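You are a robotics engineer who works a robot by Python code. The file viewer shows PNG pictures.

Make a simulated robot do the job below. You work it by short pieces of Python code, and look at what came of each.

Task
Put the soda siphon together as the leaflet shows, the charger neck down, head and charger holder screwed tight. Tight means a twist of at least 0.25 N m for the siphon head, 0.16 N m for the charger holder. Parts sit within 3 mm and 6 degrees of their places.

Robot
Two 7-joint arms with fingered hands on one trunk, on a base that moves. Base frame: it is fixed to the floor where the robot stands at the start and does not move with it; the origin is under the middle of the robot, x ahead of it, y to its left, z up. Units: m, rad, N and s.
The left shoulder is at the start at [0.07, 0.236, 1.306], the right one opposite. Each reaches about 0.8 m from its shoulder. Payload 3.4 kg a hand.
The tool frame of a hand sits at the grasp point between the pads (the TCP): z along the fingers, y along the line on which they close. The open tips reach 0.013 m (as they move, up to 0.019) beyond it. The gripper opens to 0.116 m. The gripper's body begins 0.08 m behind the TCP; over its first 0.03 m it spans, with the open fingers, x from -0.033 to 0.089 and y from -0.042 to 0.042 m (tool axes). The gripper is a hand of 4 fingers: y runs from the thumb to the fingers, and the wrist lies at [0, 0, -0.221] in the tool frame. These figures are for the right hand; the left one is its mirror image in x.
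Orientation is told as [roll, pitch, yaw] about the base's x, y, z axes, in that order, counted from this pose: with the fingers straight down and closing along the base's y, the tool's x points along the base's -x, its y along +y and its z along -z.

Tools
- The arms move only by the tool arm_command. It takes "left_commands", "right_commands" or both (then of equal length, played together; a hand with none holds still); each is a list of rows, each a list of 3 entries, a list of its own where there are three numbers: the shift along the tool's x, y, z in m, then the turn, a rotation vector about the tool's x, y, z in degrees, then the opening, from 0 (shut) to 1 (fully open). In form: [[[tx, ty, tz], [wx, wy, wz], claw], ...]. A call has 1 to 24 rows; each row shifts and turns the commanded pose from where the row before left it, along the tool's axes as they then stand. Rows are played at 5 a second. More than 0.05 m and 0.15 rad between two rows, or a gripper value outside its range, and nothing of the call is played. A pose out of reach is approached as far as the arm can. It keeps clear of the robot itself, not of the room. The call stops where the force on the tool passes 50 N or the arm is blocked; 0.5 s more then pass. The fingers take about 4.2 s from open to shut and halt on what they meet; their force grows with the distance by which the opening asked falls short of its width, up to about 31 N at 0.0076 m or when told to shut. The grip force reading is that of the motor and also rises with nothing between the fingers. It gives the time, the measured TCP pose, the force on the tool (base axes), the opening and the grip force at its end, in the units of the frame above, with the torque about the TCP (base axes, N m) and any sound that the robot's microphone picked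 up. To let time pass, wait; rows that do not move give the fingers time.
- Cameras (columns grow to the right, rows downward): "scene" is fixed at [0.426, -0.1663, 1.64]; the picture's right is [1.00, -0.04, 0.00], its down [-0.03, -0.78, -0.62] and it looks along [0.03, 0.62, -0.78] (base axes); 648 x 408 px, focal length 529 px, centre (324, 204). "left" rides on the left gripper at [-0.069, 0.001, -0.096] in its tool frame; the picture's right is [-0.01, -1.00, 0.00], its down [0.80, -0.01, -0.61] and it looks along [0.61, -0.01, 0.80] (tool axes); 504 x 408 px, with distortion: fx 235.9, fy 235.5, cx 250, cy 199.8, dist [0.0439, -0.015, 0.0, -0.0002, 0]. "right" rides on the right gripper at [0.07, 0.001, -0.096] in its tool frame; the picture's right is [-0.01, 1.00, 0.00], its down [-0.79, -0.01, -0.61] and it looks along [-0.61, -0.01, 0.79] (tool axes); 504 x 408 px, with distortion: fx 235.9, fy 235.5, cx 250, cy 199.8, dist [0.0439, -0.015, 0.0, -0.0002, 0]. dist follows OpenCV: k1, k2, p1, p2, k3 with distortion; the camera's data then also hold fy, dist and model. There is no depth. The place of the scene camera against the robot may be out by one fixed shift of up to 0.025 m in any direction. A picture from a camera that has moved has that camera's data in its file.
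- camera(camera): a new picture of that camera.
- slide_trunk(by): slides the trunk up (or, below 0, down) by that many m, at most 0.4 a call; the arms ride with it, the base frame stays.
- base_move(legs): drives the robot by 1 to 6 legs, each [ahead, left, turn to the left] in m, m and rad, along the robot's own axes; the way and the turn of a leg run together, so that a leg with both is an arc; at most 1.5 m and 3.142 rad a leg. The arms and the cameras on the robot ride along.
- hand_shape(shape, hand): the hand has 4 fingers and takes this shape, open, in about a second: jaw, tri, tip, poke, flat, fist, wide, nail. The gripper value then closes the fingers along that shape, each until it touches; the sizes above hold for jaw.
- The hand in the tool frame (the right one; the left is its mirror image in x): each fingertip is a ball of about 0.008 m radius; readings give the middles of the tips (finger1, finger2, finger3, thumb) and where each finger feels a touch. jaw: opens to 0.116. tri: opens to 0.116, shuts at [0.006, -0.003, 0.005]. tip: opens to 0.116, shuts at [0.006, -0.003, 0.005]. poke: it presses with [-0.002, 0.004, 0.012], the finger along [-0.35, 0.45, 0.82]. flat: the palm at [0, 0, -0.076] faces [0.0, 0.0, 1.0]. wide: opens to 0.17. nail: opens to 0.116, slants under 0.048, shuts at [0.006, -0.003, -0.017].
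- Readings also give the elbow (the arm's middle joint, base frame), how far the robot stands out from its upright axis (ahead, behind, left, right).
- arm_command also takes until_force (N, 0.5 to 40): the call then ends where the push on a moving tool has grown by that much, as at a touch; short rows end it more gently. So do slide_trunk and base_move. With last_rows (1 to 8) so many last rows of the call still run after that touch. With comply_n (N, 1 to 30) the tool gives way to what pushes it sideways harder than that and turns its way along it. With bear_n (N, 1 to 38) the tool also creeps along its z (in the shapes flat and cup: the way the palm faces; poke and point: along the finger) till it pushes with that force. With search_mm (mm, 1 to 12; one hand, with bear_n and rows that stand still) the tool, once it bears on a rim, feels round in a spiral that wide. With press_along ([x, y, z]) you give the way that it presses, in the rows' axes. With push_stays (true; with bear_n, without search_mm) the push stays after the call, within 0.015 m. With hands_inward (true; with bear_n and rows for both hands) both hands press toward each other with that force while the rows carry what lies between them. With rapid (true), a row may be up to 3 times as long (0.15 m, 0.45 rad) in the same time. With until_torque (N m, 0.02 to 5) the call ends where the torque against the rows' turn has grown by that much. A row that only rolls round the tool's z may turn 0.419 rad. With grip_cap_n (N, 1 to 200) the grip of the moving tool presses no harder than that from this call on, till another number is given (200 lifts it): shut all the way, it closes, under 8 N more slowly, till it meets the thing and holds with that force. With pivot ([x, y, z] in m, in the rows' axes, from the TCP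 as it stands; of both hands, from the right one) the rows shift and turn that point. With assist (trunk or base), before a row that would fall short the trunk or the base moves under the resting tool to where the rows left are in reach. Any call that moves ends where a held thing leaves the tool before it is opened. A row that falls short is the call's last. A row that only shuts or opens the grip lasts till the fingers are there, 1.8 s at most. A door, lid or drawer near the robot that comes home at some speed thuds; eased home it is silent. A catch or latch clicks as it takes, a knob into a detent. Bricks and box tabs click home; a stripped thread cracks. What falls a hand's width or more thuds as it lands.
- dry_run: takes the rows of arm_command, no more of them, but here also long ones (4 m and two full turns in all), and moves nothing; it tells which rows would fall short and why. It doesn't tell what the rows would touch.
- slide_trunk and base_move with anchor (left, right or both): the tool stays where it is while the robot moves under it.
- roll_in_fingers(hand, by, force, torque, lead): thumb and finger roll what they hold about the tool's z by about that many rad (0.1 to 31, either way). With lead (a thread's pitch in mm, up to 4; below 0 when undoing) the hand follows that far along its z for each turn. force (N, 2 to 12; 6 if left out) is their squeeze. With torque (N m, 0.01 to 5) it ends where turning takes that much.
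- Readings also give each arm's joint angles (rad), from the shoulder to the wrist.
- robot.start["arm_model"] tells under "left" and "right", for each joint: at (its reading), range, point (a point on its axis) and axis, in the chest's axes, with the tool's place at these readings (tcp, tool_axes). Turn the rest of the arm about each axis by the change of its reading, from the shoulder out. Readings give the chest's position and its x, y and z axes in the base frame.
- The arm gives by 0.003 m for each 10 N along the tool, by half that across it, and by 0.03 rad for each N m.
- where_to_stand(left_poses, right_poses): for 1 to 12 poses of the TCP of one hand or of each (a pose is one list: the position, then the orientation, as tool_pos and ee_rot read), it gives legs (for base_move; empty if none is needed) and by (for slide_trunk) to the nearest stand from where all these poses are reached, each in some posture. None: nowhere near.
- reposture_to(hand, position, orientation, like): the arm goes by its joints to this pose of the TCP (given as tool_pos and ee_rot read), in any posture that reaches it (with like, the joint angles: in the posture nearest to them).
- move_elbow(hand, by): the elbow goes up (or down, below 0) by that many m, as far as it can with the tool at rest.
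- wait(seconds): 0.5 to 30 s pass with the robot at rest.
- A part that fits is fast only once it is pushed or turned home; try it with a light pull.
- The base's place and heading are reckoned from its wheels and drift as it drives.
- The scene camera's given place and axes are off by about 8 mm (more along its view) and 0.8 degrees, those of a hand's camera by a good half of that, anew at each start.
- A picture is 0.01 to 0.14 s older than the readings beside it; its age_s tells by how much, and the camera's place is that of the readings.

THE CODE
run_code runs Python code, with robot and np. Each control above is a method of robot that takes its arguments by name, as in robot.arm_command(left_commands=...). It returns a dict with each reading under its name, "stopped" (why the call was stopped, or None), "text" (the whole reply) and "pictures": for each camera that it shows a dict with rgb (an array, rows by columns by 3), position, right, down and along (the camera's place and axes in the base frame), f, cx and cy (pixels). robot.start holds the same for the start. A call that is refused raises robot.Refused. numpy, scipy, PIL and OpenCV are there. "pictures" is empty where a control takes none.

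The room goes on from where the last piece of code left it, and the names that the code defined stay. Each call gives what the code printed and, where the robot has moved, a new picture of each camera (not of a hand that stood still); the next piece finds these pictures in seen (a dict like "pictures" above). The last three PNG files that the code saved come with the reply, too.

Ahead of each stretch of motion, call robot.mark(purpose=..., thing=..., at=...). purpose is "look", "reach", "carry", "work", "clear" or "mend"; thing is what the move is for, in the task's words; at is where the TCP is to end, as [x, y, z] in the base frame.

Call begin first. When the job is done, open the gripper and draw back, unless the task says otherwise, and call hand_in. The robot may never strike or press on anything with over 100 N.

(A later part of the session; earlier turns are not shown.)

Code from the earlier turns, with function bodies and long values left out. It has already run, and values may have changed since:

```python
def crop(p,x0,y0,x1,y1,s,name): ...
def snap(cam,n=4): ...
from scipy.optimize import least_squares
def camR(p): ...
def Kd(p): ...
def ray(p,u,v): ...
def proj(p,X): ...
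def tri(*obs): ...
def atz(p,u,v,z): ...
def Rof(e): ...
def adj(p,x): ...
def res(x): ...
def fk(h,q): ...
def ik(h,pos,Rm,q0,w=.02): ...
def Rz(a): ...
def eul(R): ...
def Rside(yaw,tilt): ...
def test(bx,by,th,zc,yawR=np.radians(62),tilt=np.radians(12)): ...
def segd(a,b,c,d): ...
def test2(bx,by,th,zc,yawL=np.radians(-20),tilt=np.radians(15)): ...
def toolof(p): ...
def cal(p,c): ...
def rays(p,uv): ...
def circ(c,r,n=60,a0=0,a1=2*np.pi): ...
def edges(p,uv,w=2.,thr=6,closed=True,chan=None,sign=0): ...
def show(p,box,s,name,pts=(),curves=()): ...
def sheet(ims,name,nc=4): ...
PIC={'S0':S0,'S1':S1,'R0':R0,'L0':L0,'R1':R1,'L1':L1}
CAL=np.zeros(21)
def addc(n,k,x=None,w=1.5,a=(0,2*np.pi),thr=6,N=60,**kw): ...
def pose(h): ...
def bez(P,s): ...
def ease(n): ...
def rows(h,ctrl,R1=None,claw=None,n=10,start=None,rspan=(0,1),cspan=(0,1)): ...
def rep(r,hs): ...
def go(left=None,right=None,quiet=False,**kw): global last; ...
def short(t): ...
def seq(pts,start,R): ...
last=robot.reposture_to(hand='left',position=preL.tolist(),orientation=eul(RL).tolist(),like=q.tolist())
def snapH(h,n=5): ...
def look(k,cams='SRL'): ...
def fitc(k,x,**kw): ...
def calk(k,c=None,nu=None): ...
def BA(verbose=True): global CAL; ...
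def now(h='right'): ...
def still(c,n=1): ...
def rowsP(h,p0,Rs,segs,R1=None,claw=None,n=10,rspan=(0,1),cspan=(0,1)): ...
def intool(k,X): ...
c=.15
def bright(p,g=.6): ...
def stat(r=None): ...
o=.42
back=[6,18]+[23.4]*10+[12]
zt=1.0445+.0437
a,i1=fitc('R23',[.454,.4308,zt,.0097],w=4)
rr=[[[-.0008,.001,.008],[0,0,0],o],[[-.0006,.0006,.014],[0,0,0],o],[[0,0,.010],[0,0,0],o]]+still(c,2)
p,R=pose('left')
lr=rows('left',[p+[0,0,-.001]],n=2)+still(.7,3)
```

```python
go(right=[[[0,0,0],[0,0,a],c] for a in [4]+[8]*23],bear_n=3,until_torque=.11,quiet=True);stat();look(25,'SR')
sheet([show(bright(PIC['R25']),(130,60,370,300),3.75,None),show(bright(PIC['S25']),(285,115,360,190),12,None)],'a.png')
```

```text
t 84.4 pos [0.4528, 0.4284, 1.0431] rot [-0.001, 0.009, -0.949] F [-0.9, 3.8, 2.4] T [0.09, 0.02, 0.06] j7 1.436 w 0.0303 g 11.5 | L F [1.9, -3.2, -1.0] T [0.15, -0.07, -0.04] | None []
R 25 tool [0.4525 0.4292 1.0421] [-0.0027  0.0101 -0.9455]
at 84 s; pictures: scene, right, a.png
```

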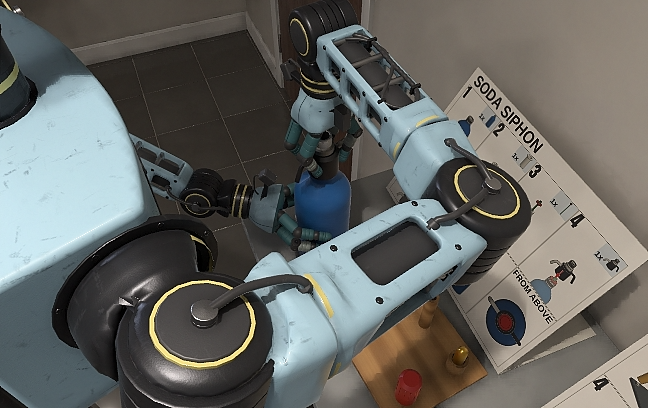

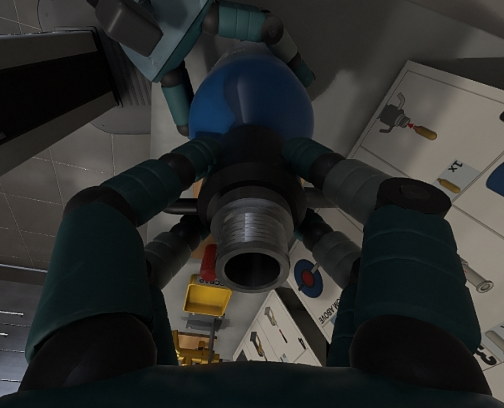

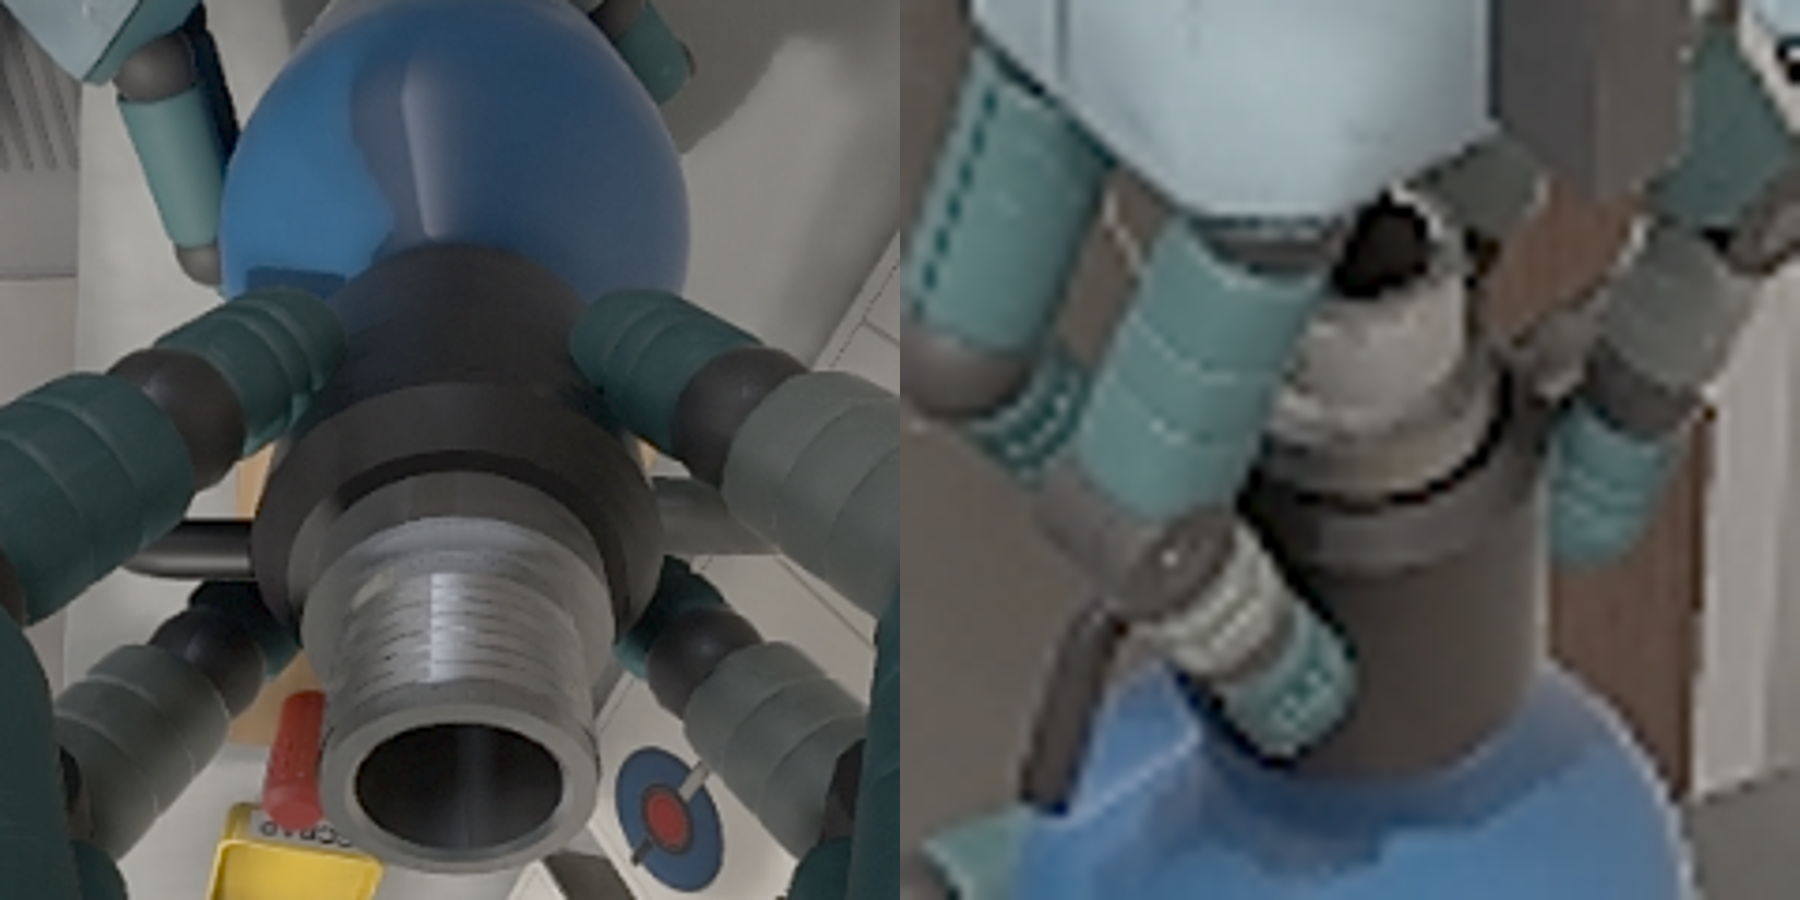

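```python
p,R=pose('right');d=R.T@np.array([-.0003,.0012,0]);d[2]=0
go(right=[[(d/2).tolist(),[0,0,4],c],[(d/2).tolist(),[0,0,6],c]]+[[[0,0,0],[0,0,a],c] for a in [7]*10+[4]],bear_n=3,until_torque=.10,quiet=True);stat()
```

```text
t 87.5 pos [0.4536, 0.4326, 1.0422] rot [-0.003, 0.004, -2.409] F [2.9, 1.8, 2.2] T [0.06, -0.05, 0.04] j7 2.857 w 0.0296 g 11.2 | L F [-0.7, -1.9, -1.8] T [-0.01, -0.14, -0.02] | None []
at 87 s; pictures: scene, right
```

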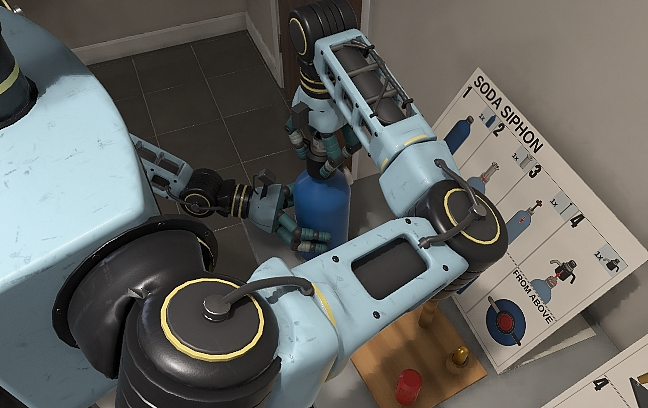

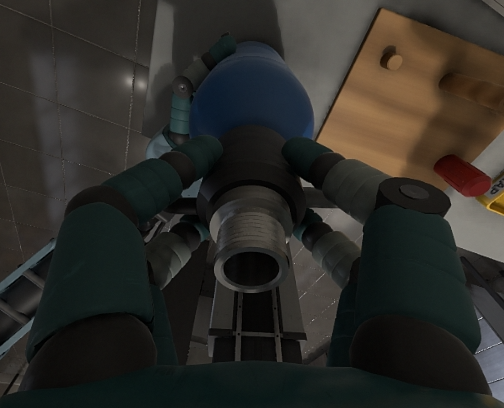

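```python
rr=still(o)+[[[0,0,-.008],[0,0,0],o],[[0,0,-.014],[0,0,0],o],[[0,0,-.010],[0,0,-back[0]],o]]+[[[0,0,0],[0,0,-a],o] for a in back[1:]]
go(right=rr,quiet=True);stat();look(26,'SR')
a,i1=fitc('R26',[.454,.4308,PIC['R26']['tp'][2]+.0122,.0097],w=4);dd=intool('R26',a[:3]);print(dd)
sheet([show(bright(PIC['R26']),(150,60,350,260),4.5,None),show(bright(PIC['S26']),(285,115,360,190),12,None)],'a.png')
```

```text
t 91.9 pos [0.4519, 0.4308, 1.0734] rot [0.001, 0.002, 2.301] F [-1.1, -0.7, -0.2] T [0.0, 0.0, -0.01] j7 -1.789 w 0.0494 g 0.1 | L F [-0.1, -0.3, -2.4] T [-0.05, -0.15, 0.0] | None []
R 26 tool [0.4527 0.4308 1.0731] [0.0016 0.0034 2.3038]
_ R26 [0.4517 0.4319 1.0853 0.0099] 56 0.24
[-0.0014 -0.0001 -0.0122]
at 92 s; pictures: scene, right, a.png
```

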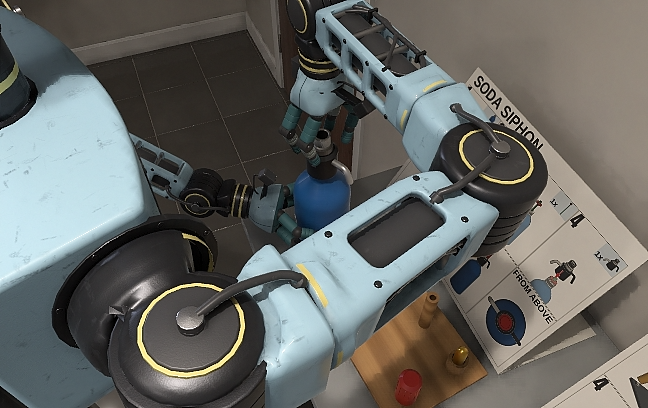

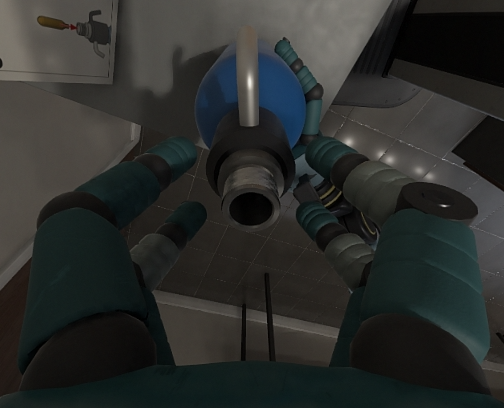

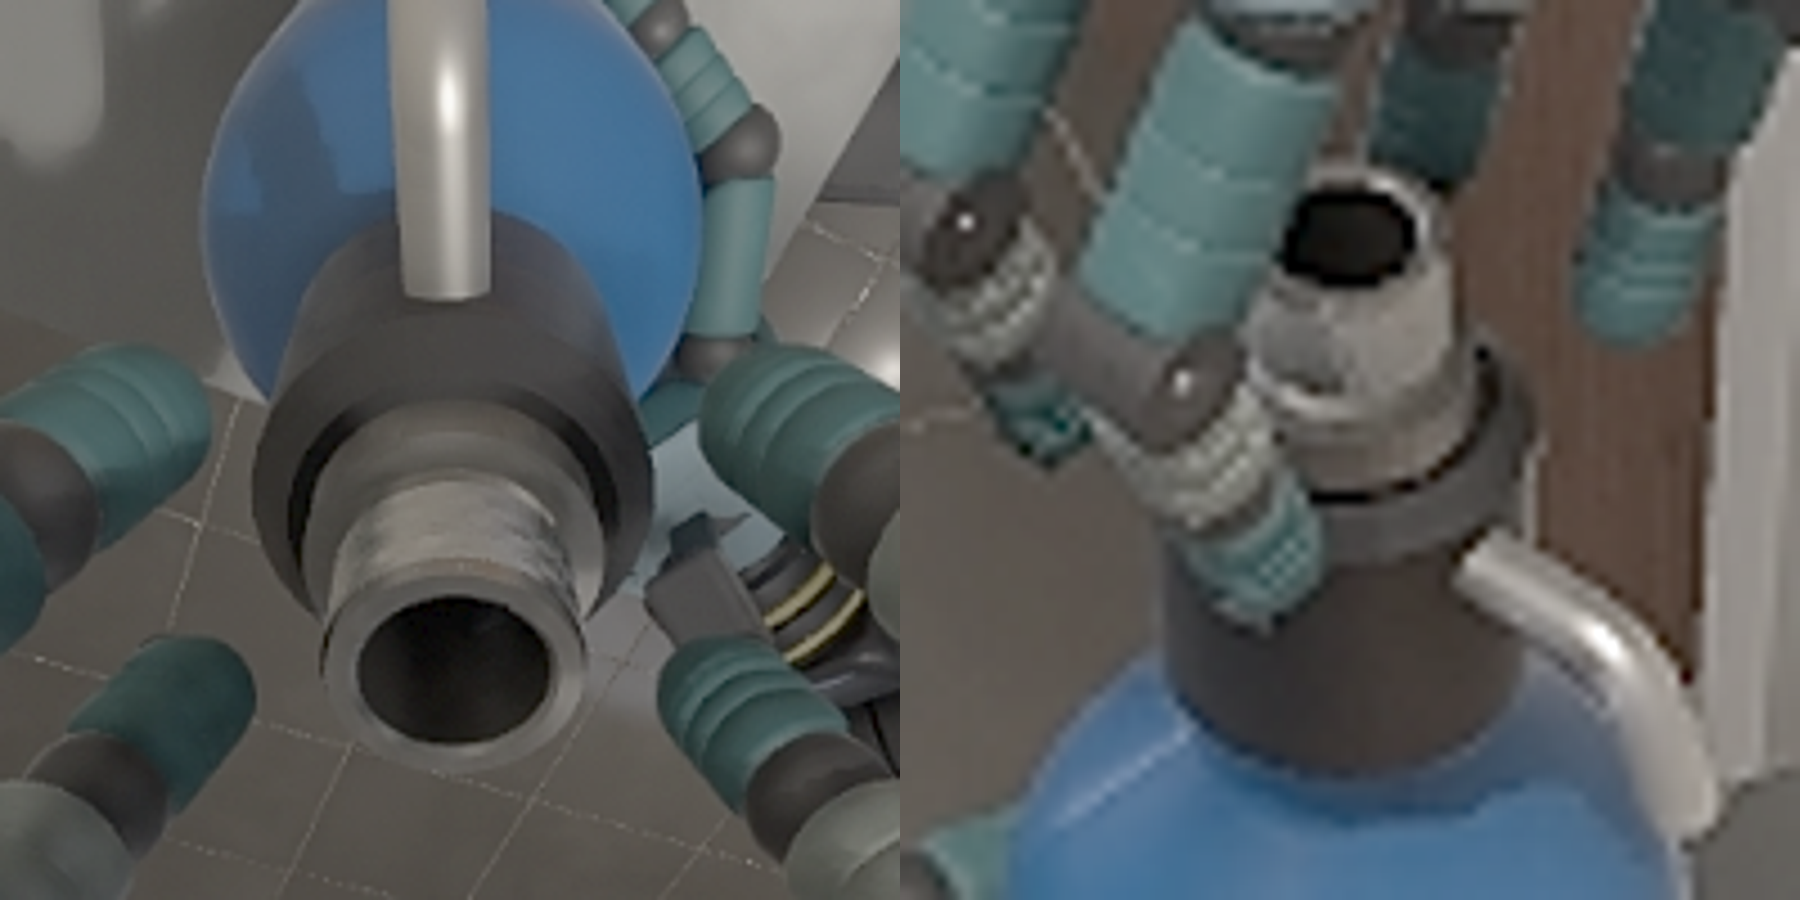

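```python
go(right=[[[-.0004,0,.008],[0,0,0],o],[[-.0003,0,.014],[0,0,0],o],[[0,0,.0095],[0,0,0],o]]+still(c,2),quiet=True);stat();print(last.get('right_touch'))
go(right=[[[0,0,0],[0,0,a],c] for a in [4]+[7]*23],bear_n=3,until_torque=.11,quiet=True);stat();look(27,'SR')
sheet([show(bright(PIC['R27']),(110,0,390,300),3,None),show(bright(PIC['S27']),(285,115,360,190),12,None)],'a.png')
```

```text
t 94.0 pos [0.4518, 0.4311, 1.04] rot [0.003, 0.0, 2.3] F [-0.23, -0.34, -0.19] T [-0.01, 0.02, 0.05] j7 -1.799 w 0.0334 g 7.0 | L F [-0.54, -0.27, -2.31] T [-0.05, -0.13, -0.06] | None []
[[0.0146, 0.0187, 0.0053], [-0.0158, 0.0194, 0.0072], [-0.015, -0.0191, 0.0049], [0.0156, -0.0185, 0.0049]]
t 99.4 pos [0.4542, 0.4316, 1.0399] rot [-0.005, 0.005, -0.576] F [-1.0, -0.6, 1.8] T [0.03, -0.03, 0.0] j7 1.021 w 0.0331 g 10.9 | L F [0.4, 0.6, -2.7] T [-0.02, -0.12, -0.03] | None []
R 27 tool [0.4527 0.4314 1.0398] [-0.0077  0.0035 -0.5739]
at 99 s; pictures: scene, right, a.png
```

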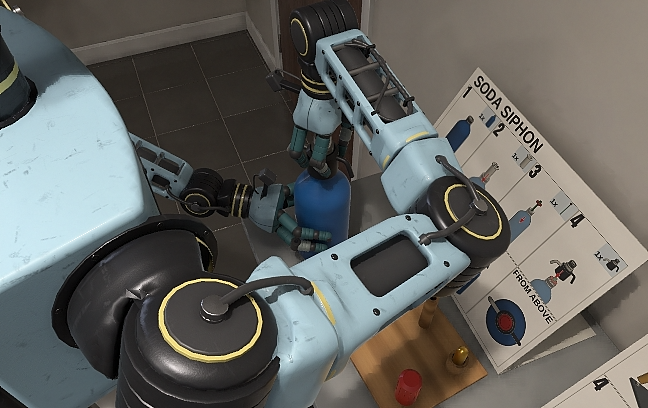

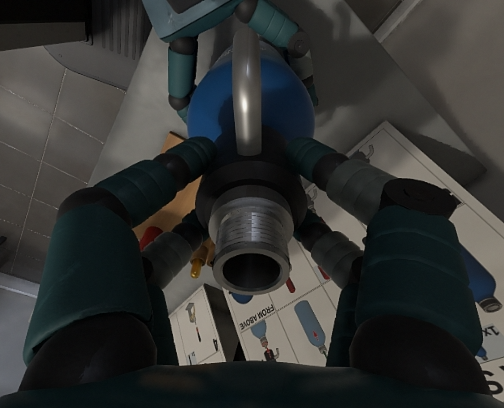

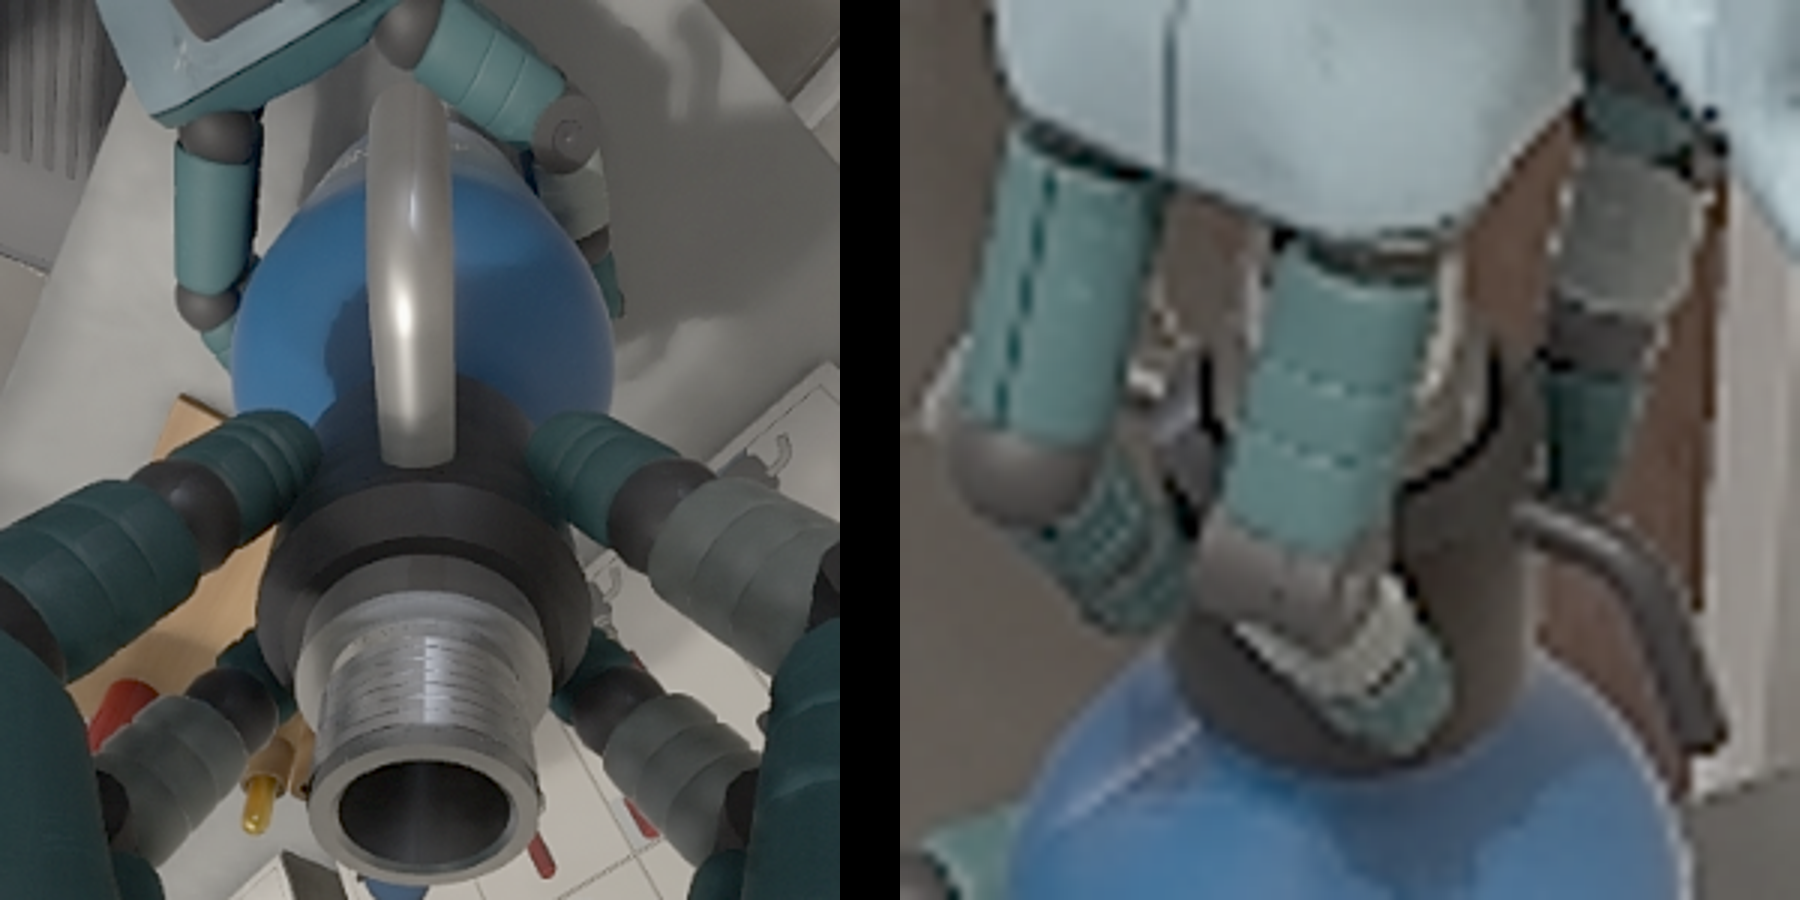

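```python
go(right=[[[0,0,0],[0,0,a],c] for a in [4]+[6]*17+[3]],bear_n=3,until_torque=.11,quiet=True);stat();look(28,'SR')
sheet([show(bright(PIC['R28']),(110,0,390,300),3,None),show(bright(PIC['S28']),(285,115,360,190),12,None)],'a.png')
```

```text
t 103.7 pos [0.4541, 0.4315, 1.0394] rot [-0.003, -0.004, -2.477] F [-0.6, -0.6, 1.7] T [0.06, 0.0, 0.04] j7 2.81 w 0.0328 g 10.8 | L F [1.1, 1.1, -2.6] T [-0.09, -0.12, -0.06] | None []
R 28 tool [0.4547 0.4318 1.0384] [-0.0047 -0.0034 -2.4769]
at 104 s; pictures: scene, right, a.png
```

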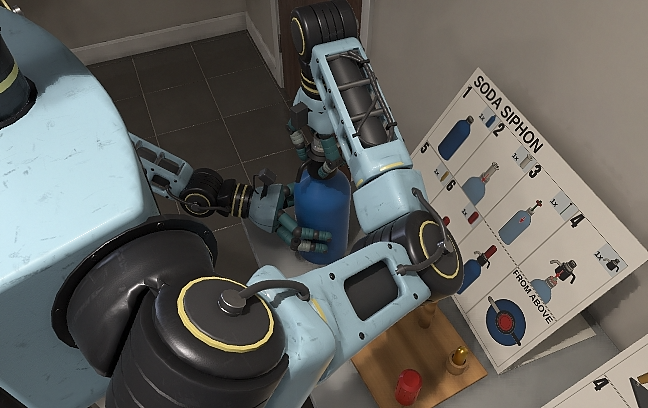

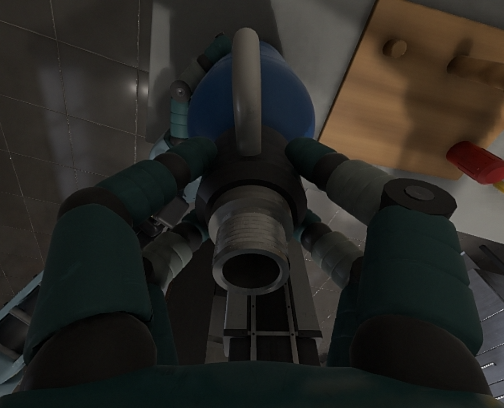

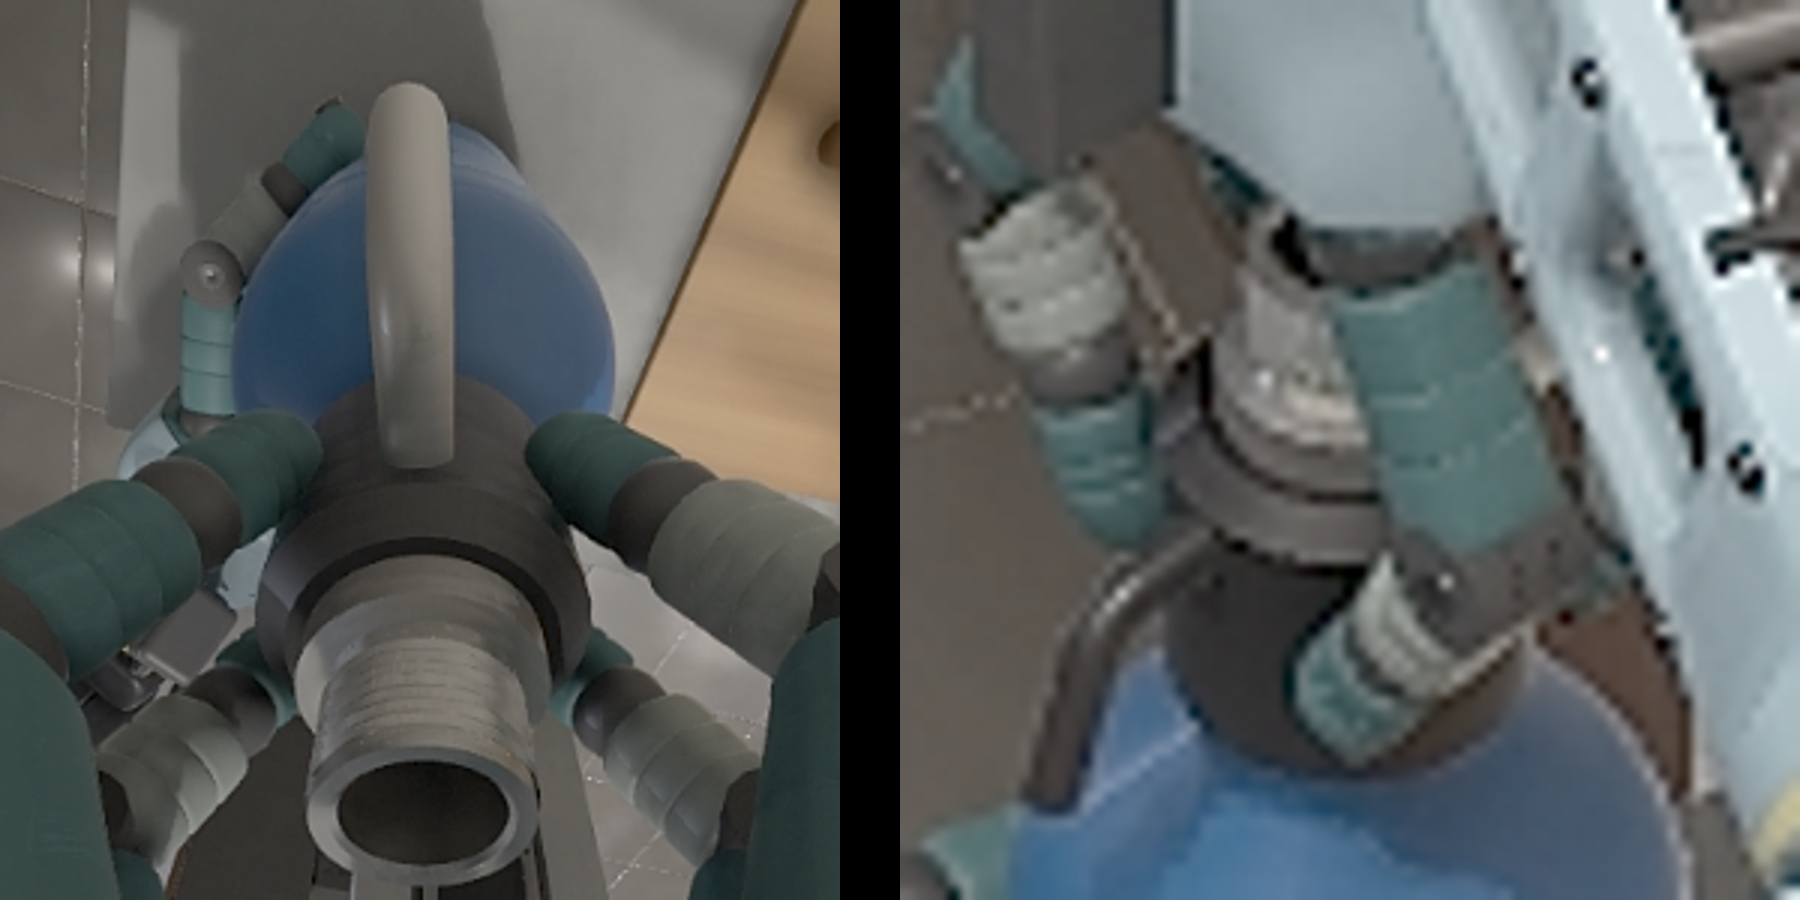

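```python
def toolcam(k):
    p=PIC[k];a=cal(p,CAL);q=dict(a);F=np.diag([-1.,1,-1])@p['tR'].T
    q['position']=F@(a['position']-p['tp']);q['right'],q['down'],q['along']=(F@camR(a)).T;return q
def fitr(q,c0,r_,arcs,w=3,**kw):
    c_=np.array(c0,float)
    for ww in [w,1.5,1]:
        uv=np.concatenate([e for e in [edges(q,proj(q,circ(c_,r_,30,*a)),ww,2,**kw) for a in arcs] if len(e)]);d=rays(q,uv);o=q['position']
        def f(y):
            t=(y[2]-o[2])/d[:,2];return (np.linalg.norm((o+d*t[:,None])[:,:2]-y[:2],axis=1)-r_)/t*q['f']
        s=least_squares(f,c_,loss='cauchy',f_scale=.3,x_scale=.001);c_=s.x
    return c_,uv
for k,tz in [(20,1.0463),(21,1.0455),(22,1.0445),(24,1.0433),(25,1.0426),(27,1.04),(28,1.039)]:
    q=toolcam('R%d'%k)
    h,uv1=fitr(q,[0,0,.0445],.0098,[(0,2*np.pi)])
    b,uv2=fitr(q,[0,0,.962-tz],.0485,[(1.65,2.4),(3.9,4.63)],chan=[-1,0,1],sign=-1)
    print(k,h,b,round((h[2]-b[2])*1000,1))
show(q,(150,40,350,300),4,'a.png',pts=[uv1,uv2]);
```

```text
20 [ 0.0013 -0.0001  0.0435] [ 0.0026 -0.0004 -0.0885] 132.0
21 [ 0.0013 -0.0004  0.0435] [ 0.0022  0.0005 -0.089 ] 132.5
22 [0.0012 0.0002 0.0437] [ 0.0022 -0.0004 -0.0911] 134.8
24 [0.0022 0.0002 0.0441] [ 0.0032  0.0001 -0.0863] 130.4
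25 [-0.0033 -0.0005  0.0474] [ 0.0027  0.0004 -0.0858] 133.2
27 [0.0004 0.0002 0.044 ] [ 0.0011  0.0001 -0.0837] 127.7
28 [0.0001 0.0002 0.0446] [ 0.0013  0.0001 -0.0825] 127.2
at 104 s; pictures: a.png
```

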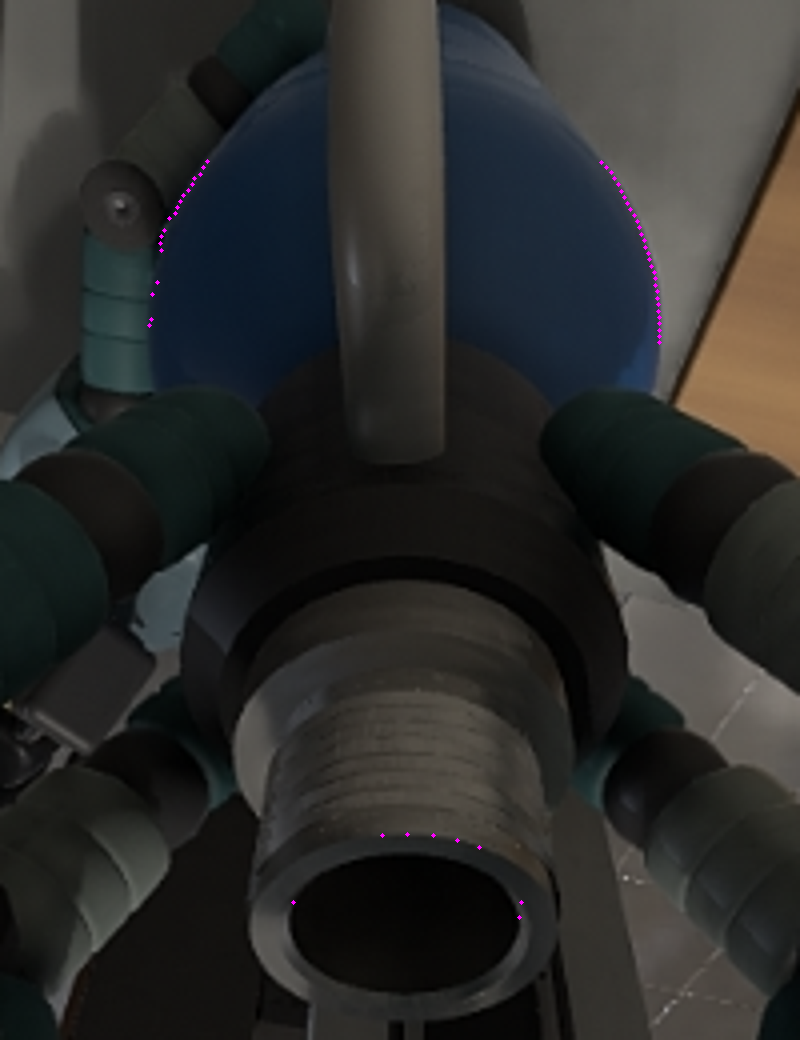

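```python
go(right=rr,quiet=True);stat();print(last['right_elbow']);look(29,'SR')
q=toolcam('R29');h,uv1=fitr(q,[.001,0,.0135],.0098,[(0,2*np.pi)],w=4,chan=[.33,.33,.33],sign=1);print(h)
sheet([show(bright(PIC['R29']),(150,60,350,260),4.5,None,pts=[uv1]),show(bright(PIC['S29']),(285,115,360,190),12,None)],'a.png')
```

```text
t 108.1 pos [0.4534, 0.4322, 1.0697] rot [0.001, 0.001, 2.23] F [0.4, 0.4, -0.1] T [-0.02, -0.01, -0.01] j7 -1.723 w 0.0475 g 0.1 | L F [-1.4, -0.9, -2.9] T [0.07, -0.17, 0.0] | None []
[0.5739, 0.1499, 1.2773]
R 29 tool [0.4544 0.4332 1.0708] [-0.001   0.0016  2.2333]
[0.0005 0.0011 0.0141]
at 108 s; pictures: scene, right, a.png
```

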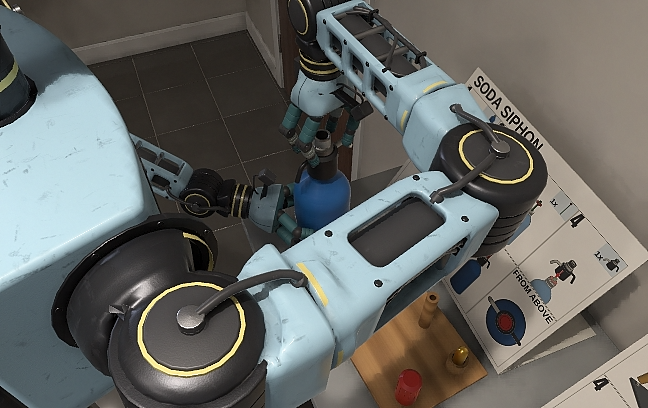

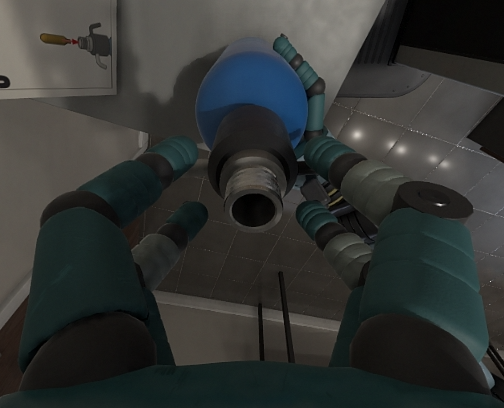

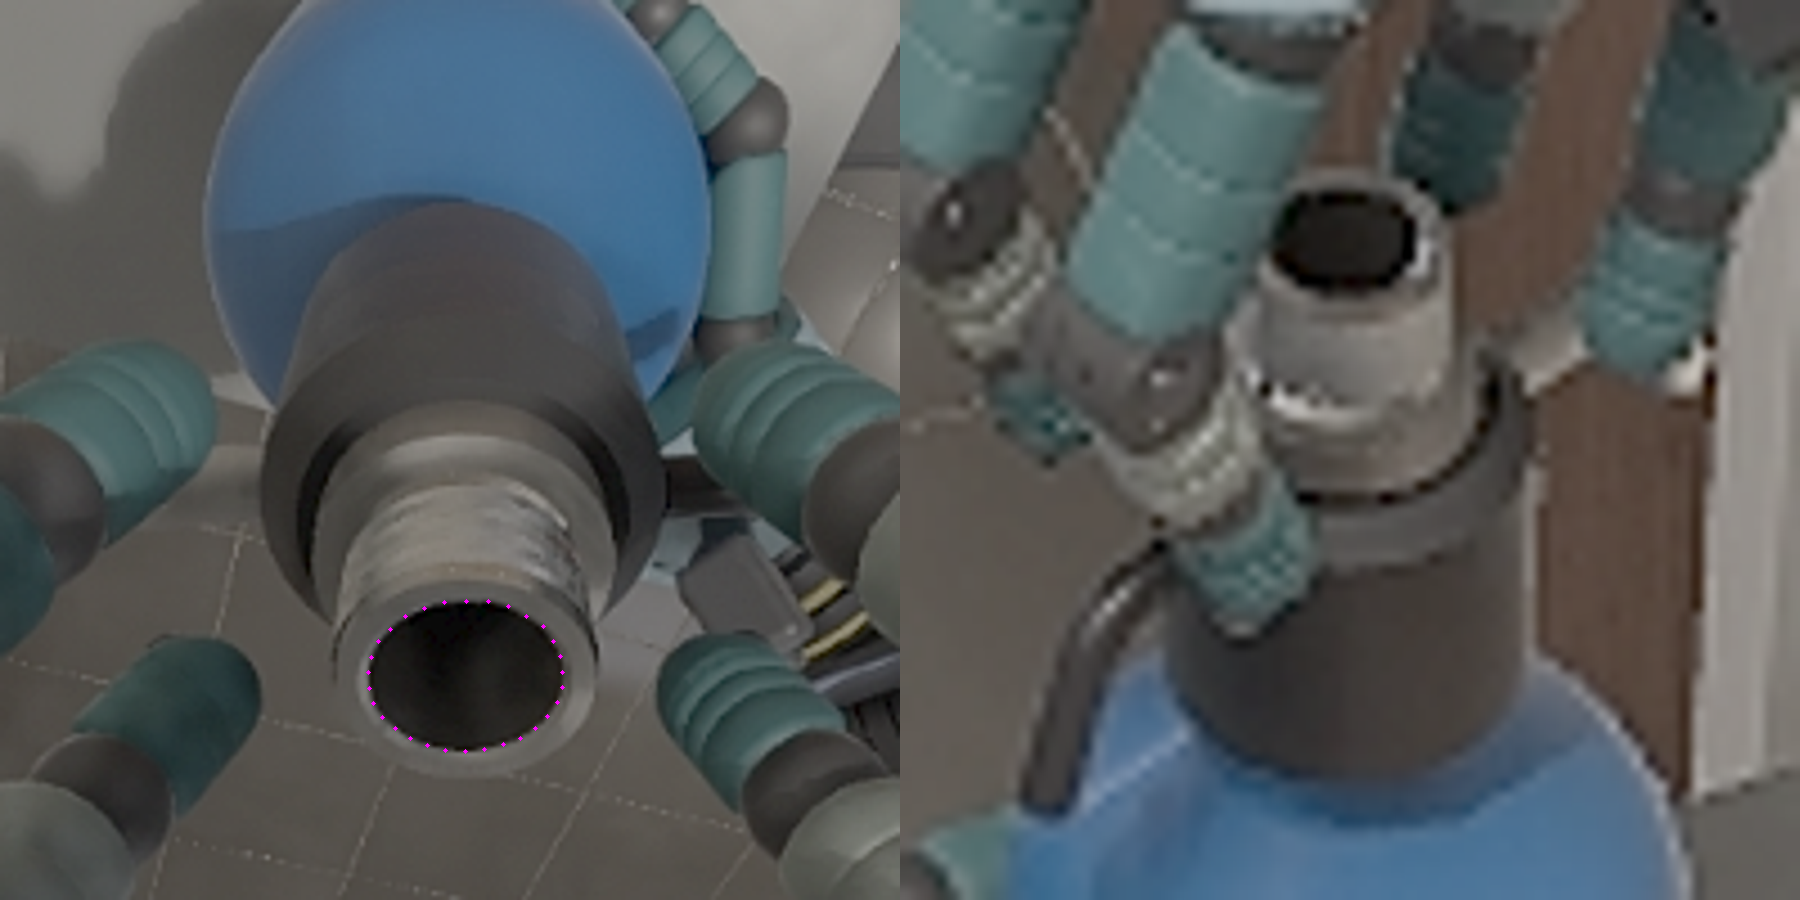

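```python
go(right=[[[0,.0005,.008],[0,0,0],o],[[0,.0004,.014],[0,0,0],o],[[0,0,.0085],[0,0,0],o]]+still(c,2),quiet=True);stat();print(last.get('right_touch'))
go(right=[[[0,0,0],[0,0,a],c] for a in [4]+[6]*23],bear_n=3,until_torque=.11,quiet=True);stat();look(30,'SR')
sheet([show(bright(PIC['R30']),(110,0,390,300),3,None),show(bright(PIC['S30']),(285,115,360,190),12,None)],'a.png')
```

```text
t 110.8 pos [0.4527, 0.43, 1.0408] rot [-0.001, 0.001, 2.23] F [0.51, 0.65, -0.17] T [0.04, 0.0, 0.0] j7 -1.723 w 0.0325 g 11.1 | L F [-1.03, -0.53, -1.73] T [-0.04, -0.18, -0.03] | None []
[[0.0149, 0.0183, 0.0059], [-0.015, 0.0191, 0.0052], [-0.0153, -0.0201, 0.0054], [0.0156, -0.0178, 0.0049]]
t 116.3 pos [0.4521, 0.4309, 1.0391] rot [-0.003, 0.001, -0.253] F [-0.5, 1.6, 1.8] T [0.11, 0.08, 0.02] j7 0.717 w 0.0317 g 10.7 | L F [-0.2, -1.7, -1.1] T [0.01, -0.14, -0.06] | None []
R 30 tool [0.4522 0.4309 1.0386] [-0.0024  0.0041 -0.2506]
at 116 s; pictures: scene, right, a.png
```

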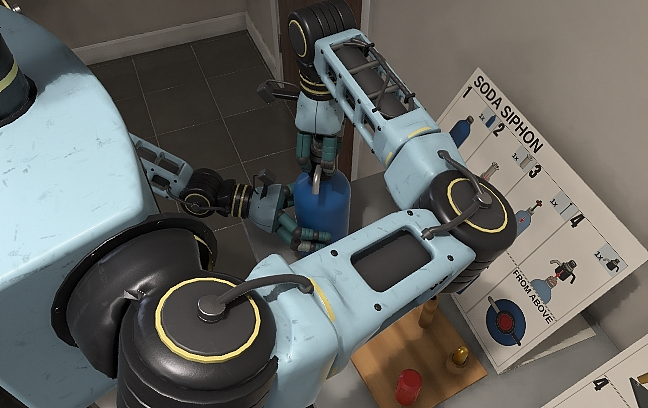

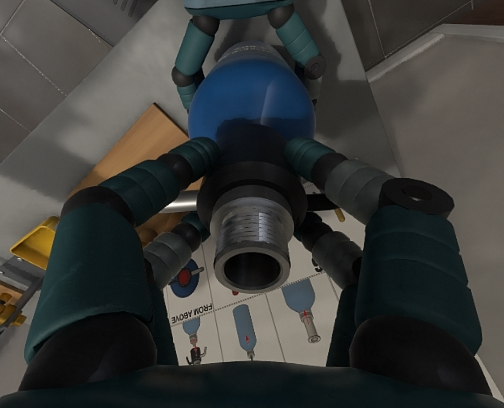

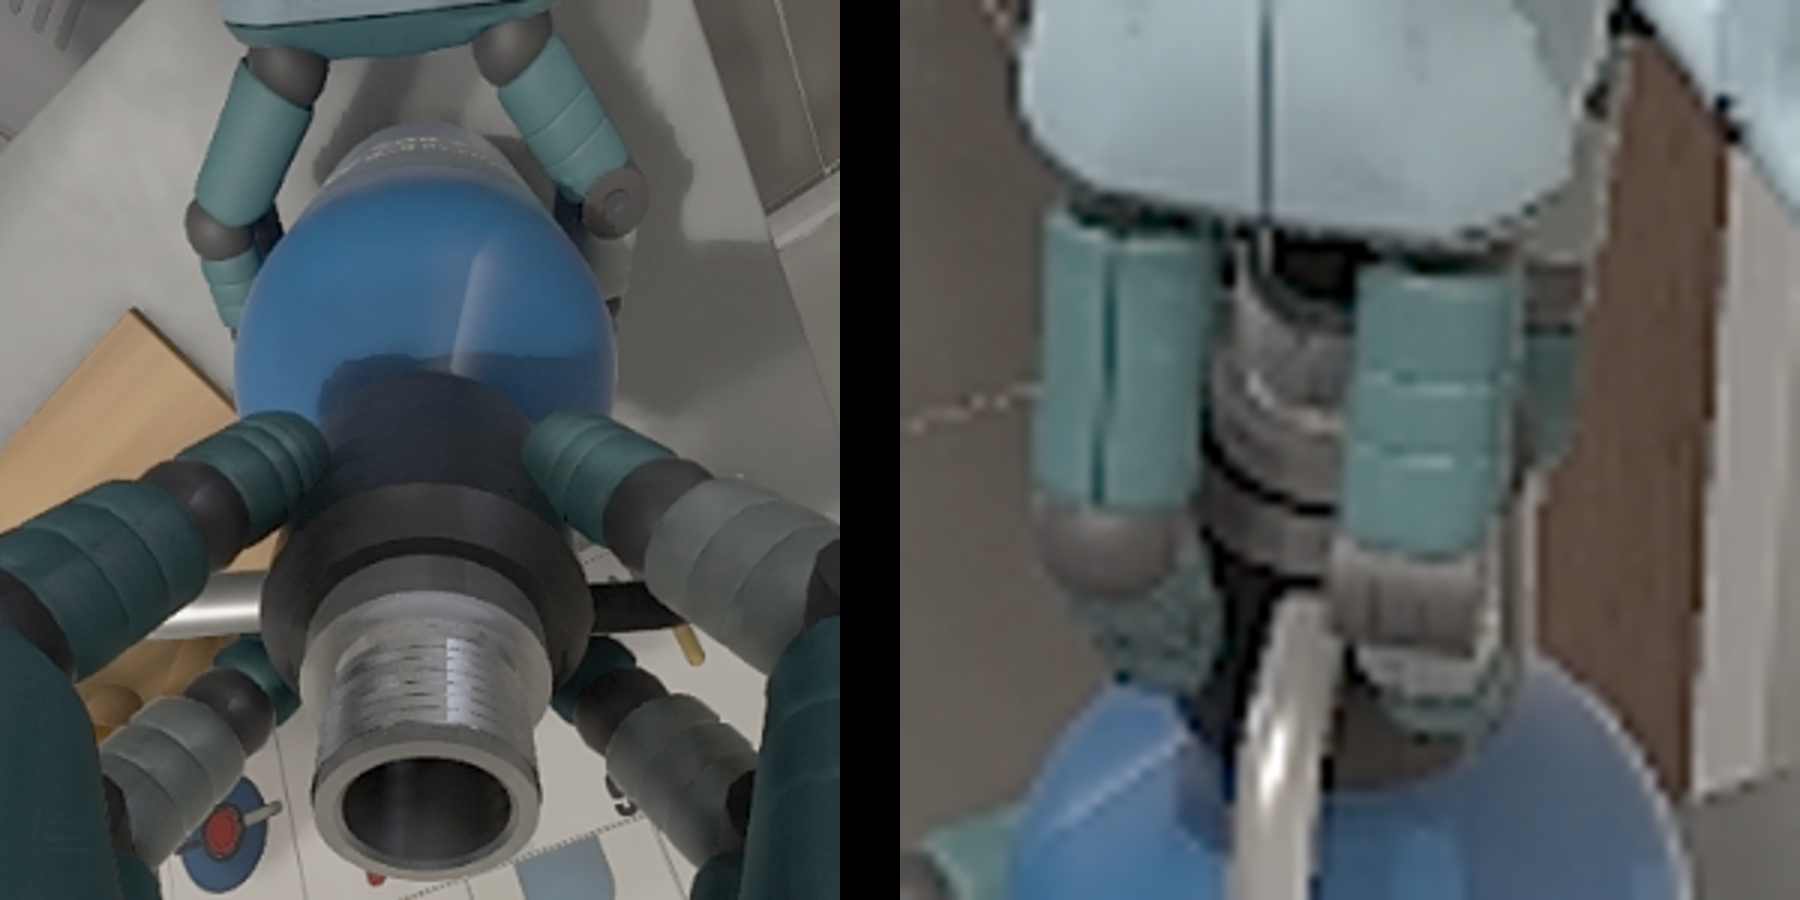

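```python
go(right=[[[0,0,0],[0,0,a],c] for a in [4]+[6]*20+[4]],bear_n=3,until_torque=.11,quiet=True);stat();look(31,'SR')
sheet([show(bright(PIC['R31']),(110,0,390,300),3,None),show(bright(PIC['S31']),(285,115,360,190),12,None)],'a.png')
```

```text
clock: 120.5
right_tool_pos: [0.4548, 0.4311, 1.0387]
right_ee_rot: [-0.004, 0.002, -2.009]
right_ft_force: [0.7, 2.6, 0.3]
right_wrist_torque: [0.1, 0.0, -0.17]
right_grip_width: 0.0311
right_grip_force: 10.7
right_shape: jaw
right_fingertips: [[0.0187, 0.0231, 0.0035], [-0.0178, 0.0231, 0.0043], [-0.0188, -0.0243, 0.0047], [0.019, -0.0225, 0.004]]
right_touch: [[0.0159, 0.0194, 0.0041], [-0.0146, 0.0186, 0.0053], [-0.015, -0.0202, 0.004], [0.0154, -0.0183, 0.0058]]
right_joint angles: [1.037, 0.044, -1.154, 1.564, 1.0, -1.895, 2.386]
right_elbow: [0.5357, 0.1467, 1.1774]
right joints allow a turn about the tool's z of: [0.698, -5.411]
chest position: [0.1568, 0.1402, 1.3071]
stopped in row 19 (right hand): the torque grew by the amount asked; the commanded pose is now the measured one
t 120.5 pos [0.4548, 0.4311, 1.0387] rot [-0.004, 0.002, -2.009] F [0.7, 2.6, 0.3] T [0.1, 0.0, -0.17] j7 2.386 w 0.0311 g 10.7 | L F [-1.0, -2.3, -4.8] T [0.02, -0.16, 0.08] | stopped in row 19 (right hand): the torque grew by the amount asked; the commanded pose is now the measured one []
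R 31 tool [0.4531 0.4308 1.0388] [-0.0059  0.0025 -2.0056]
at 121 s; pictures: scene, right, a.png
```

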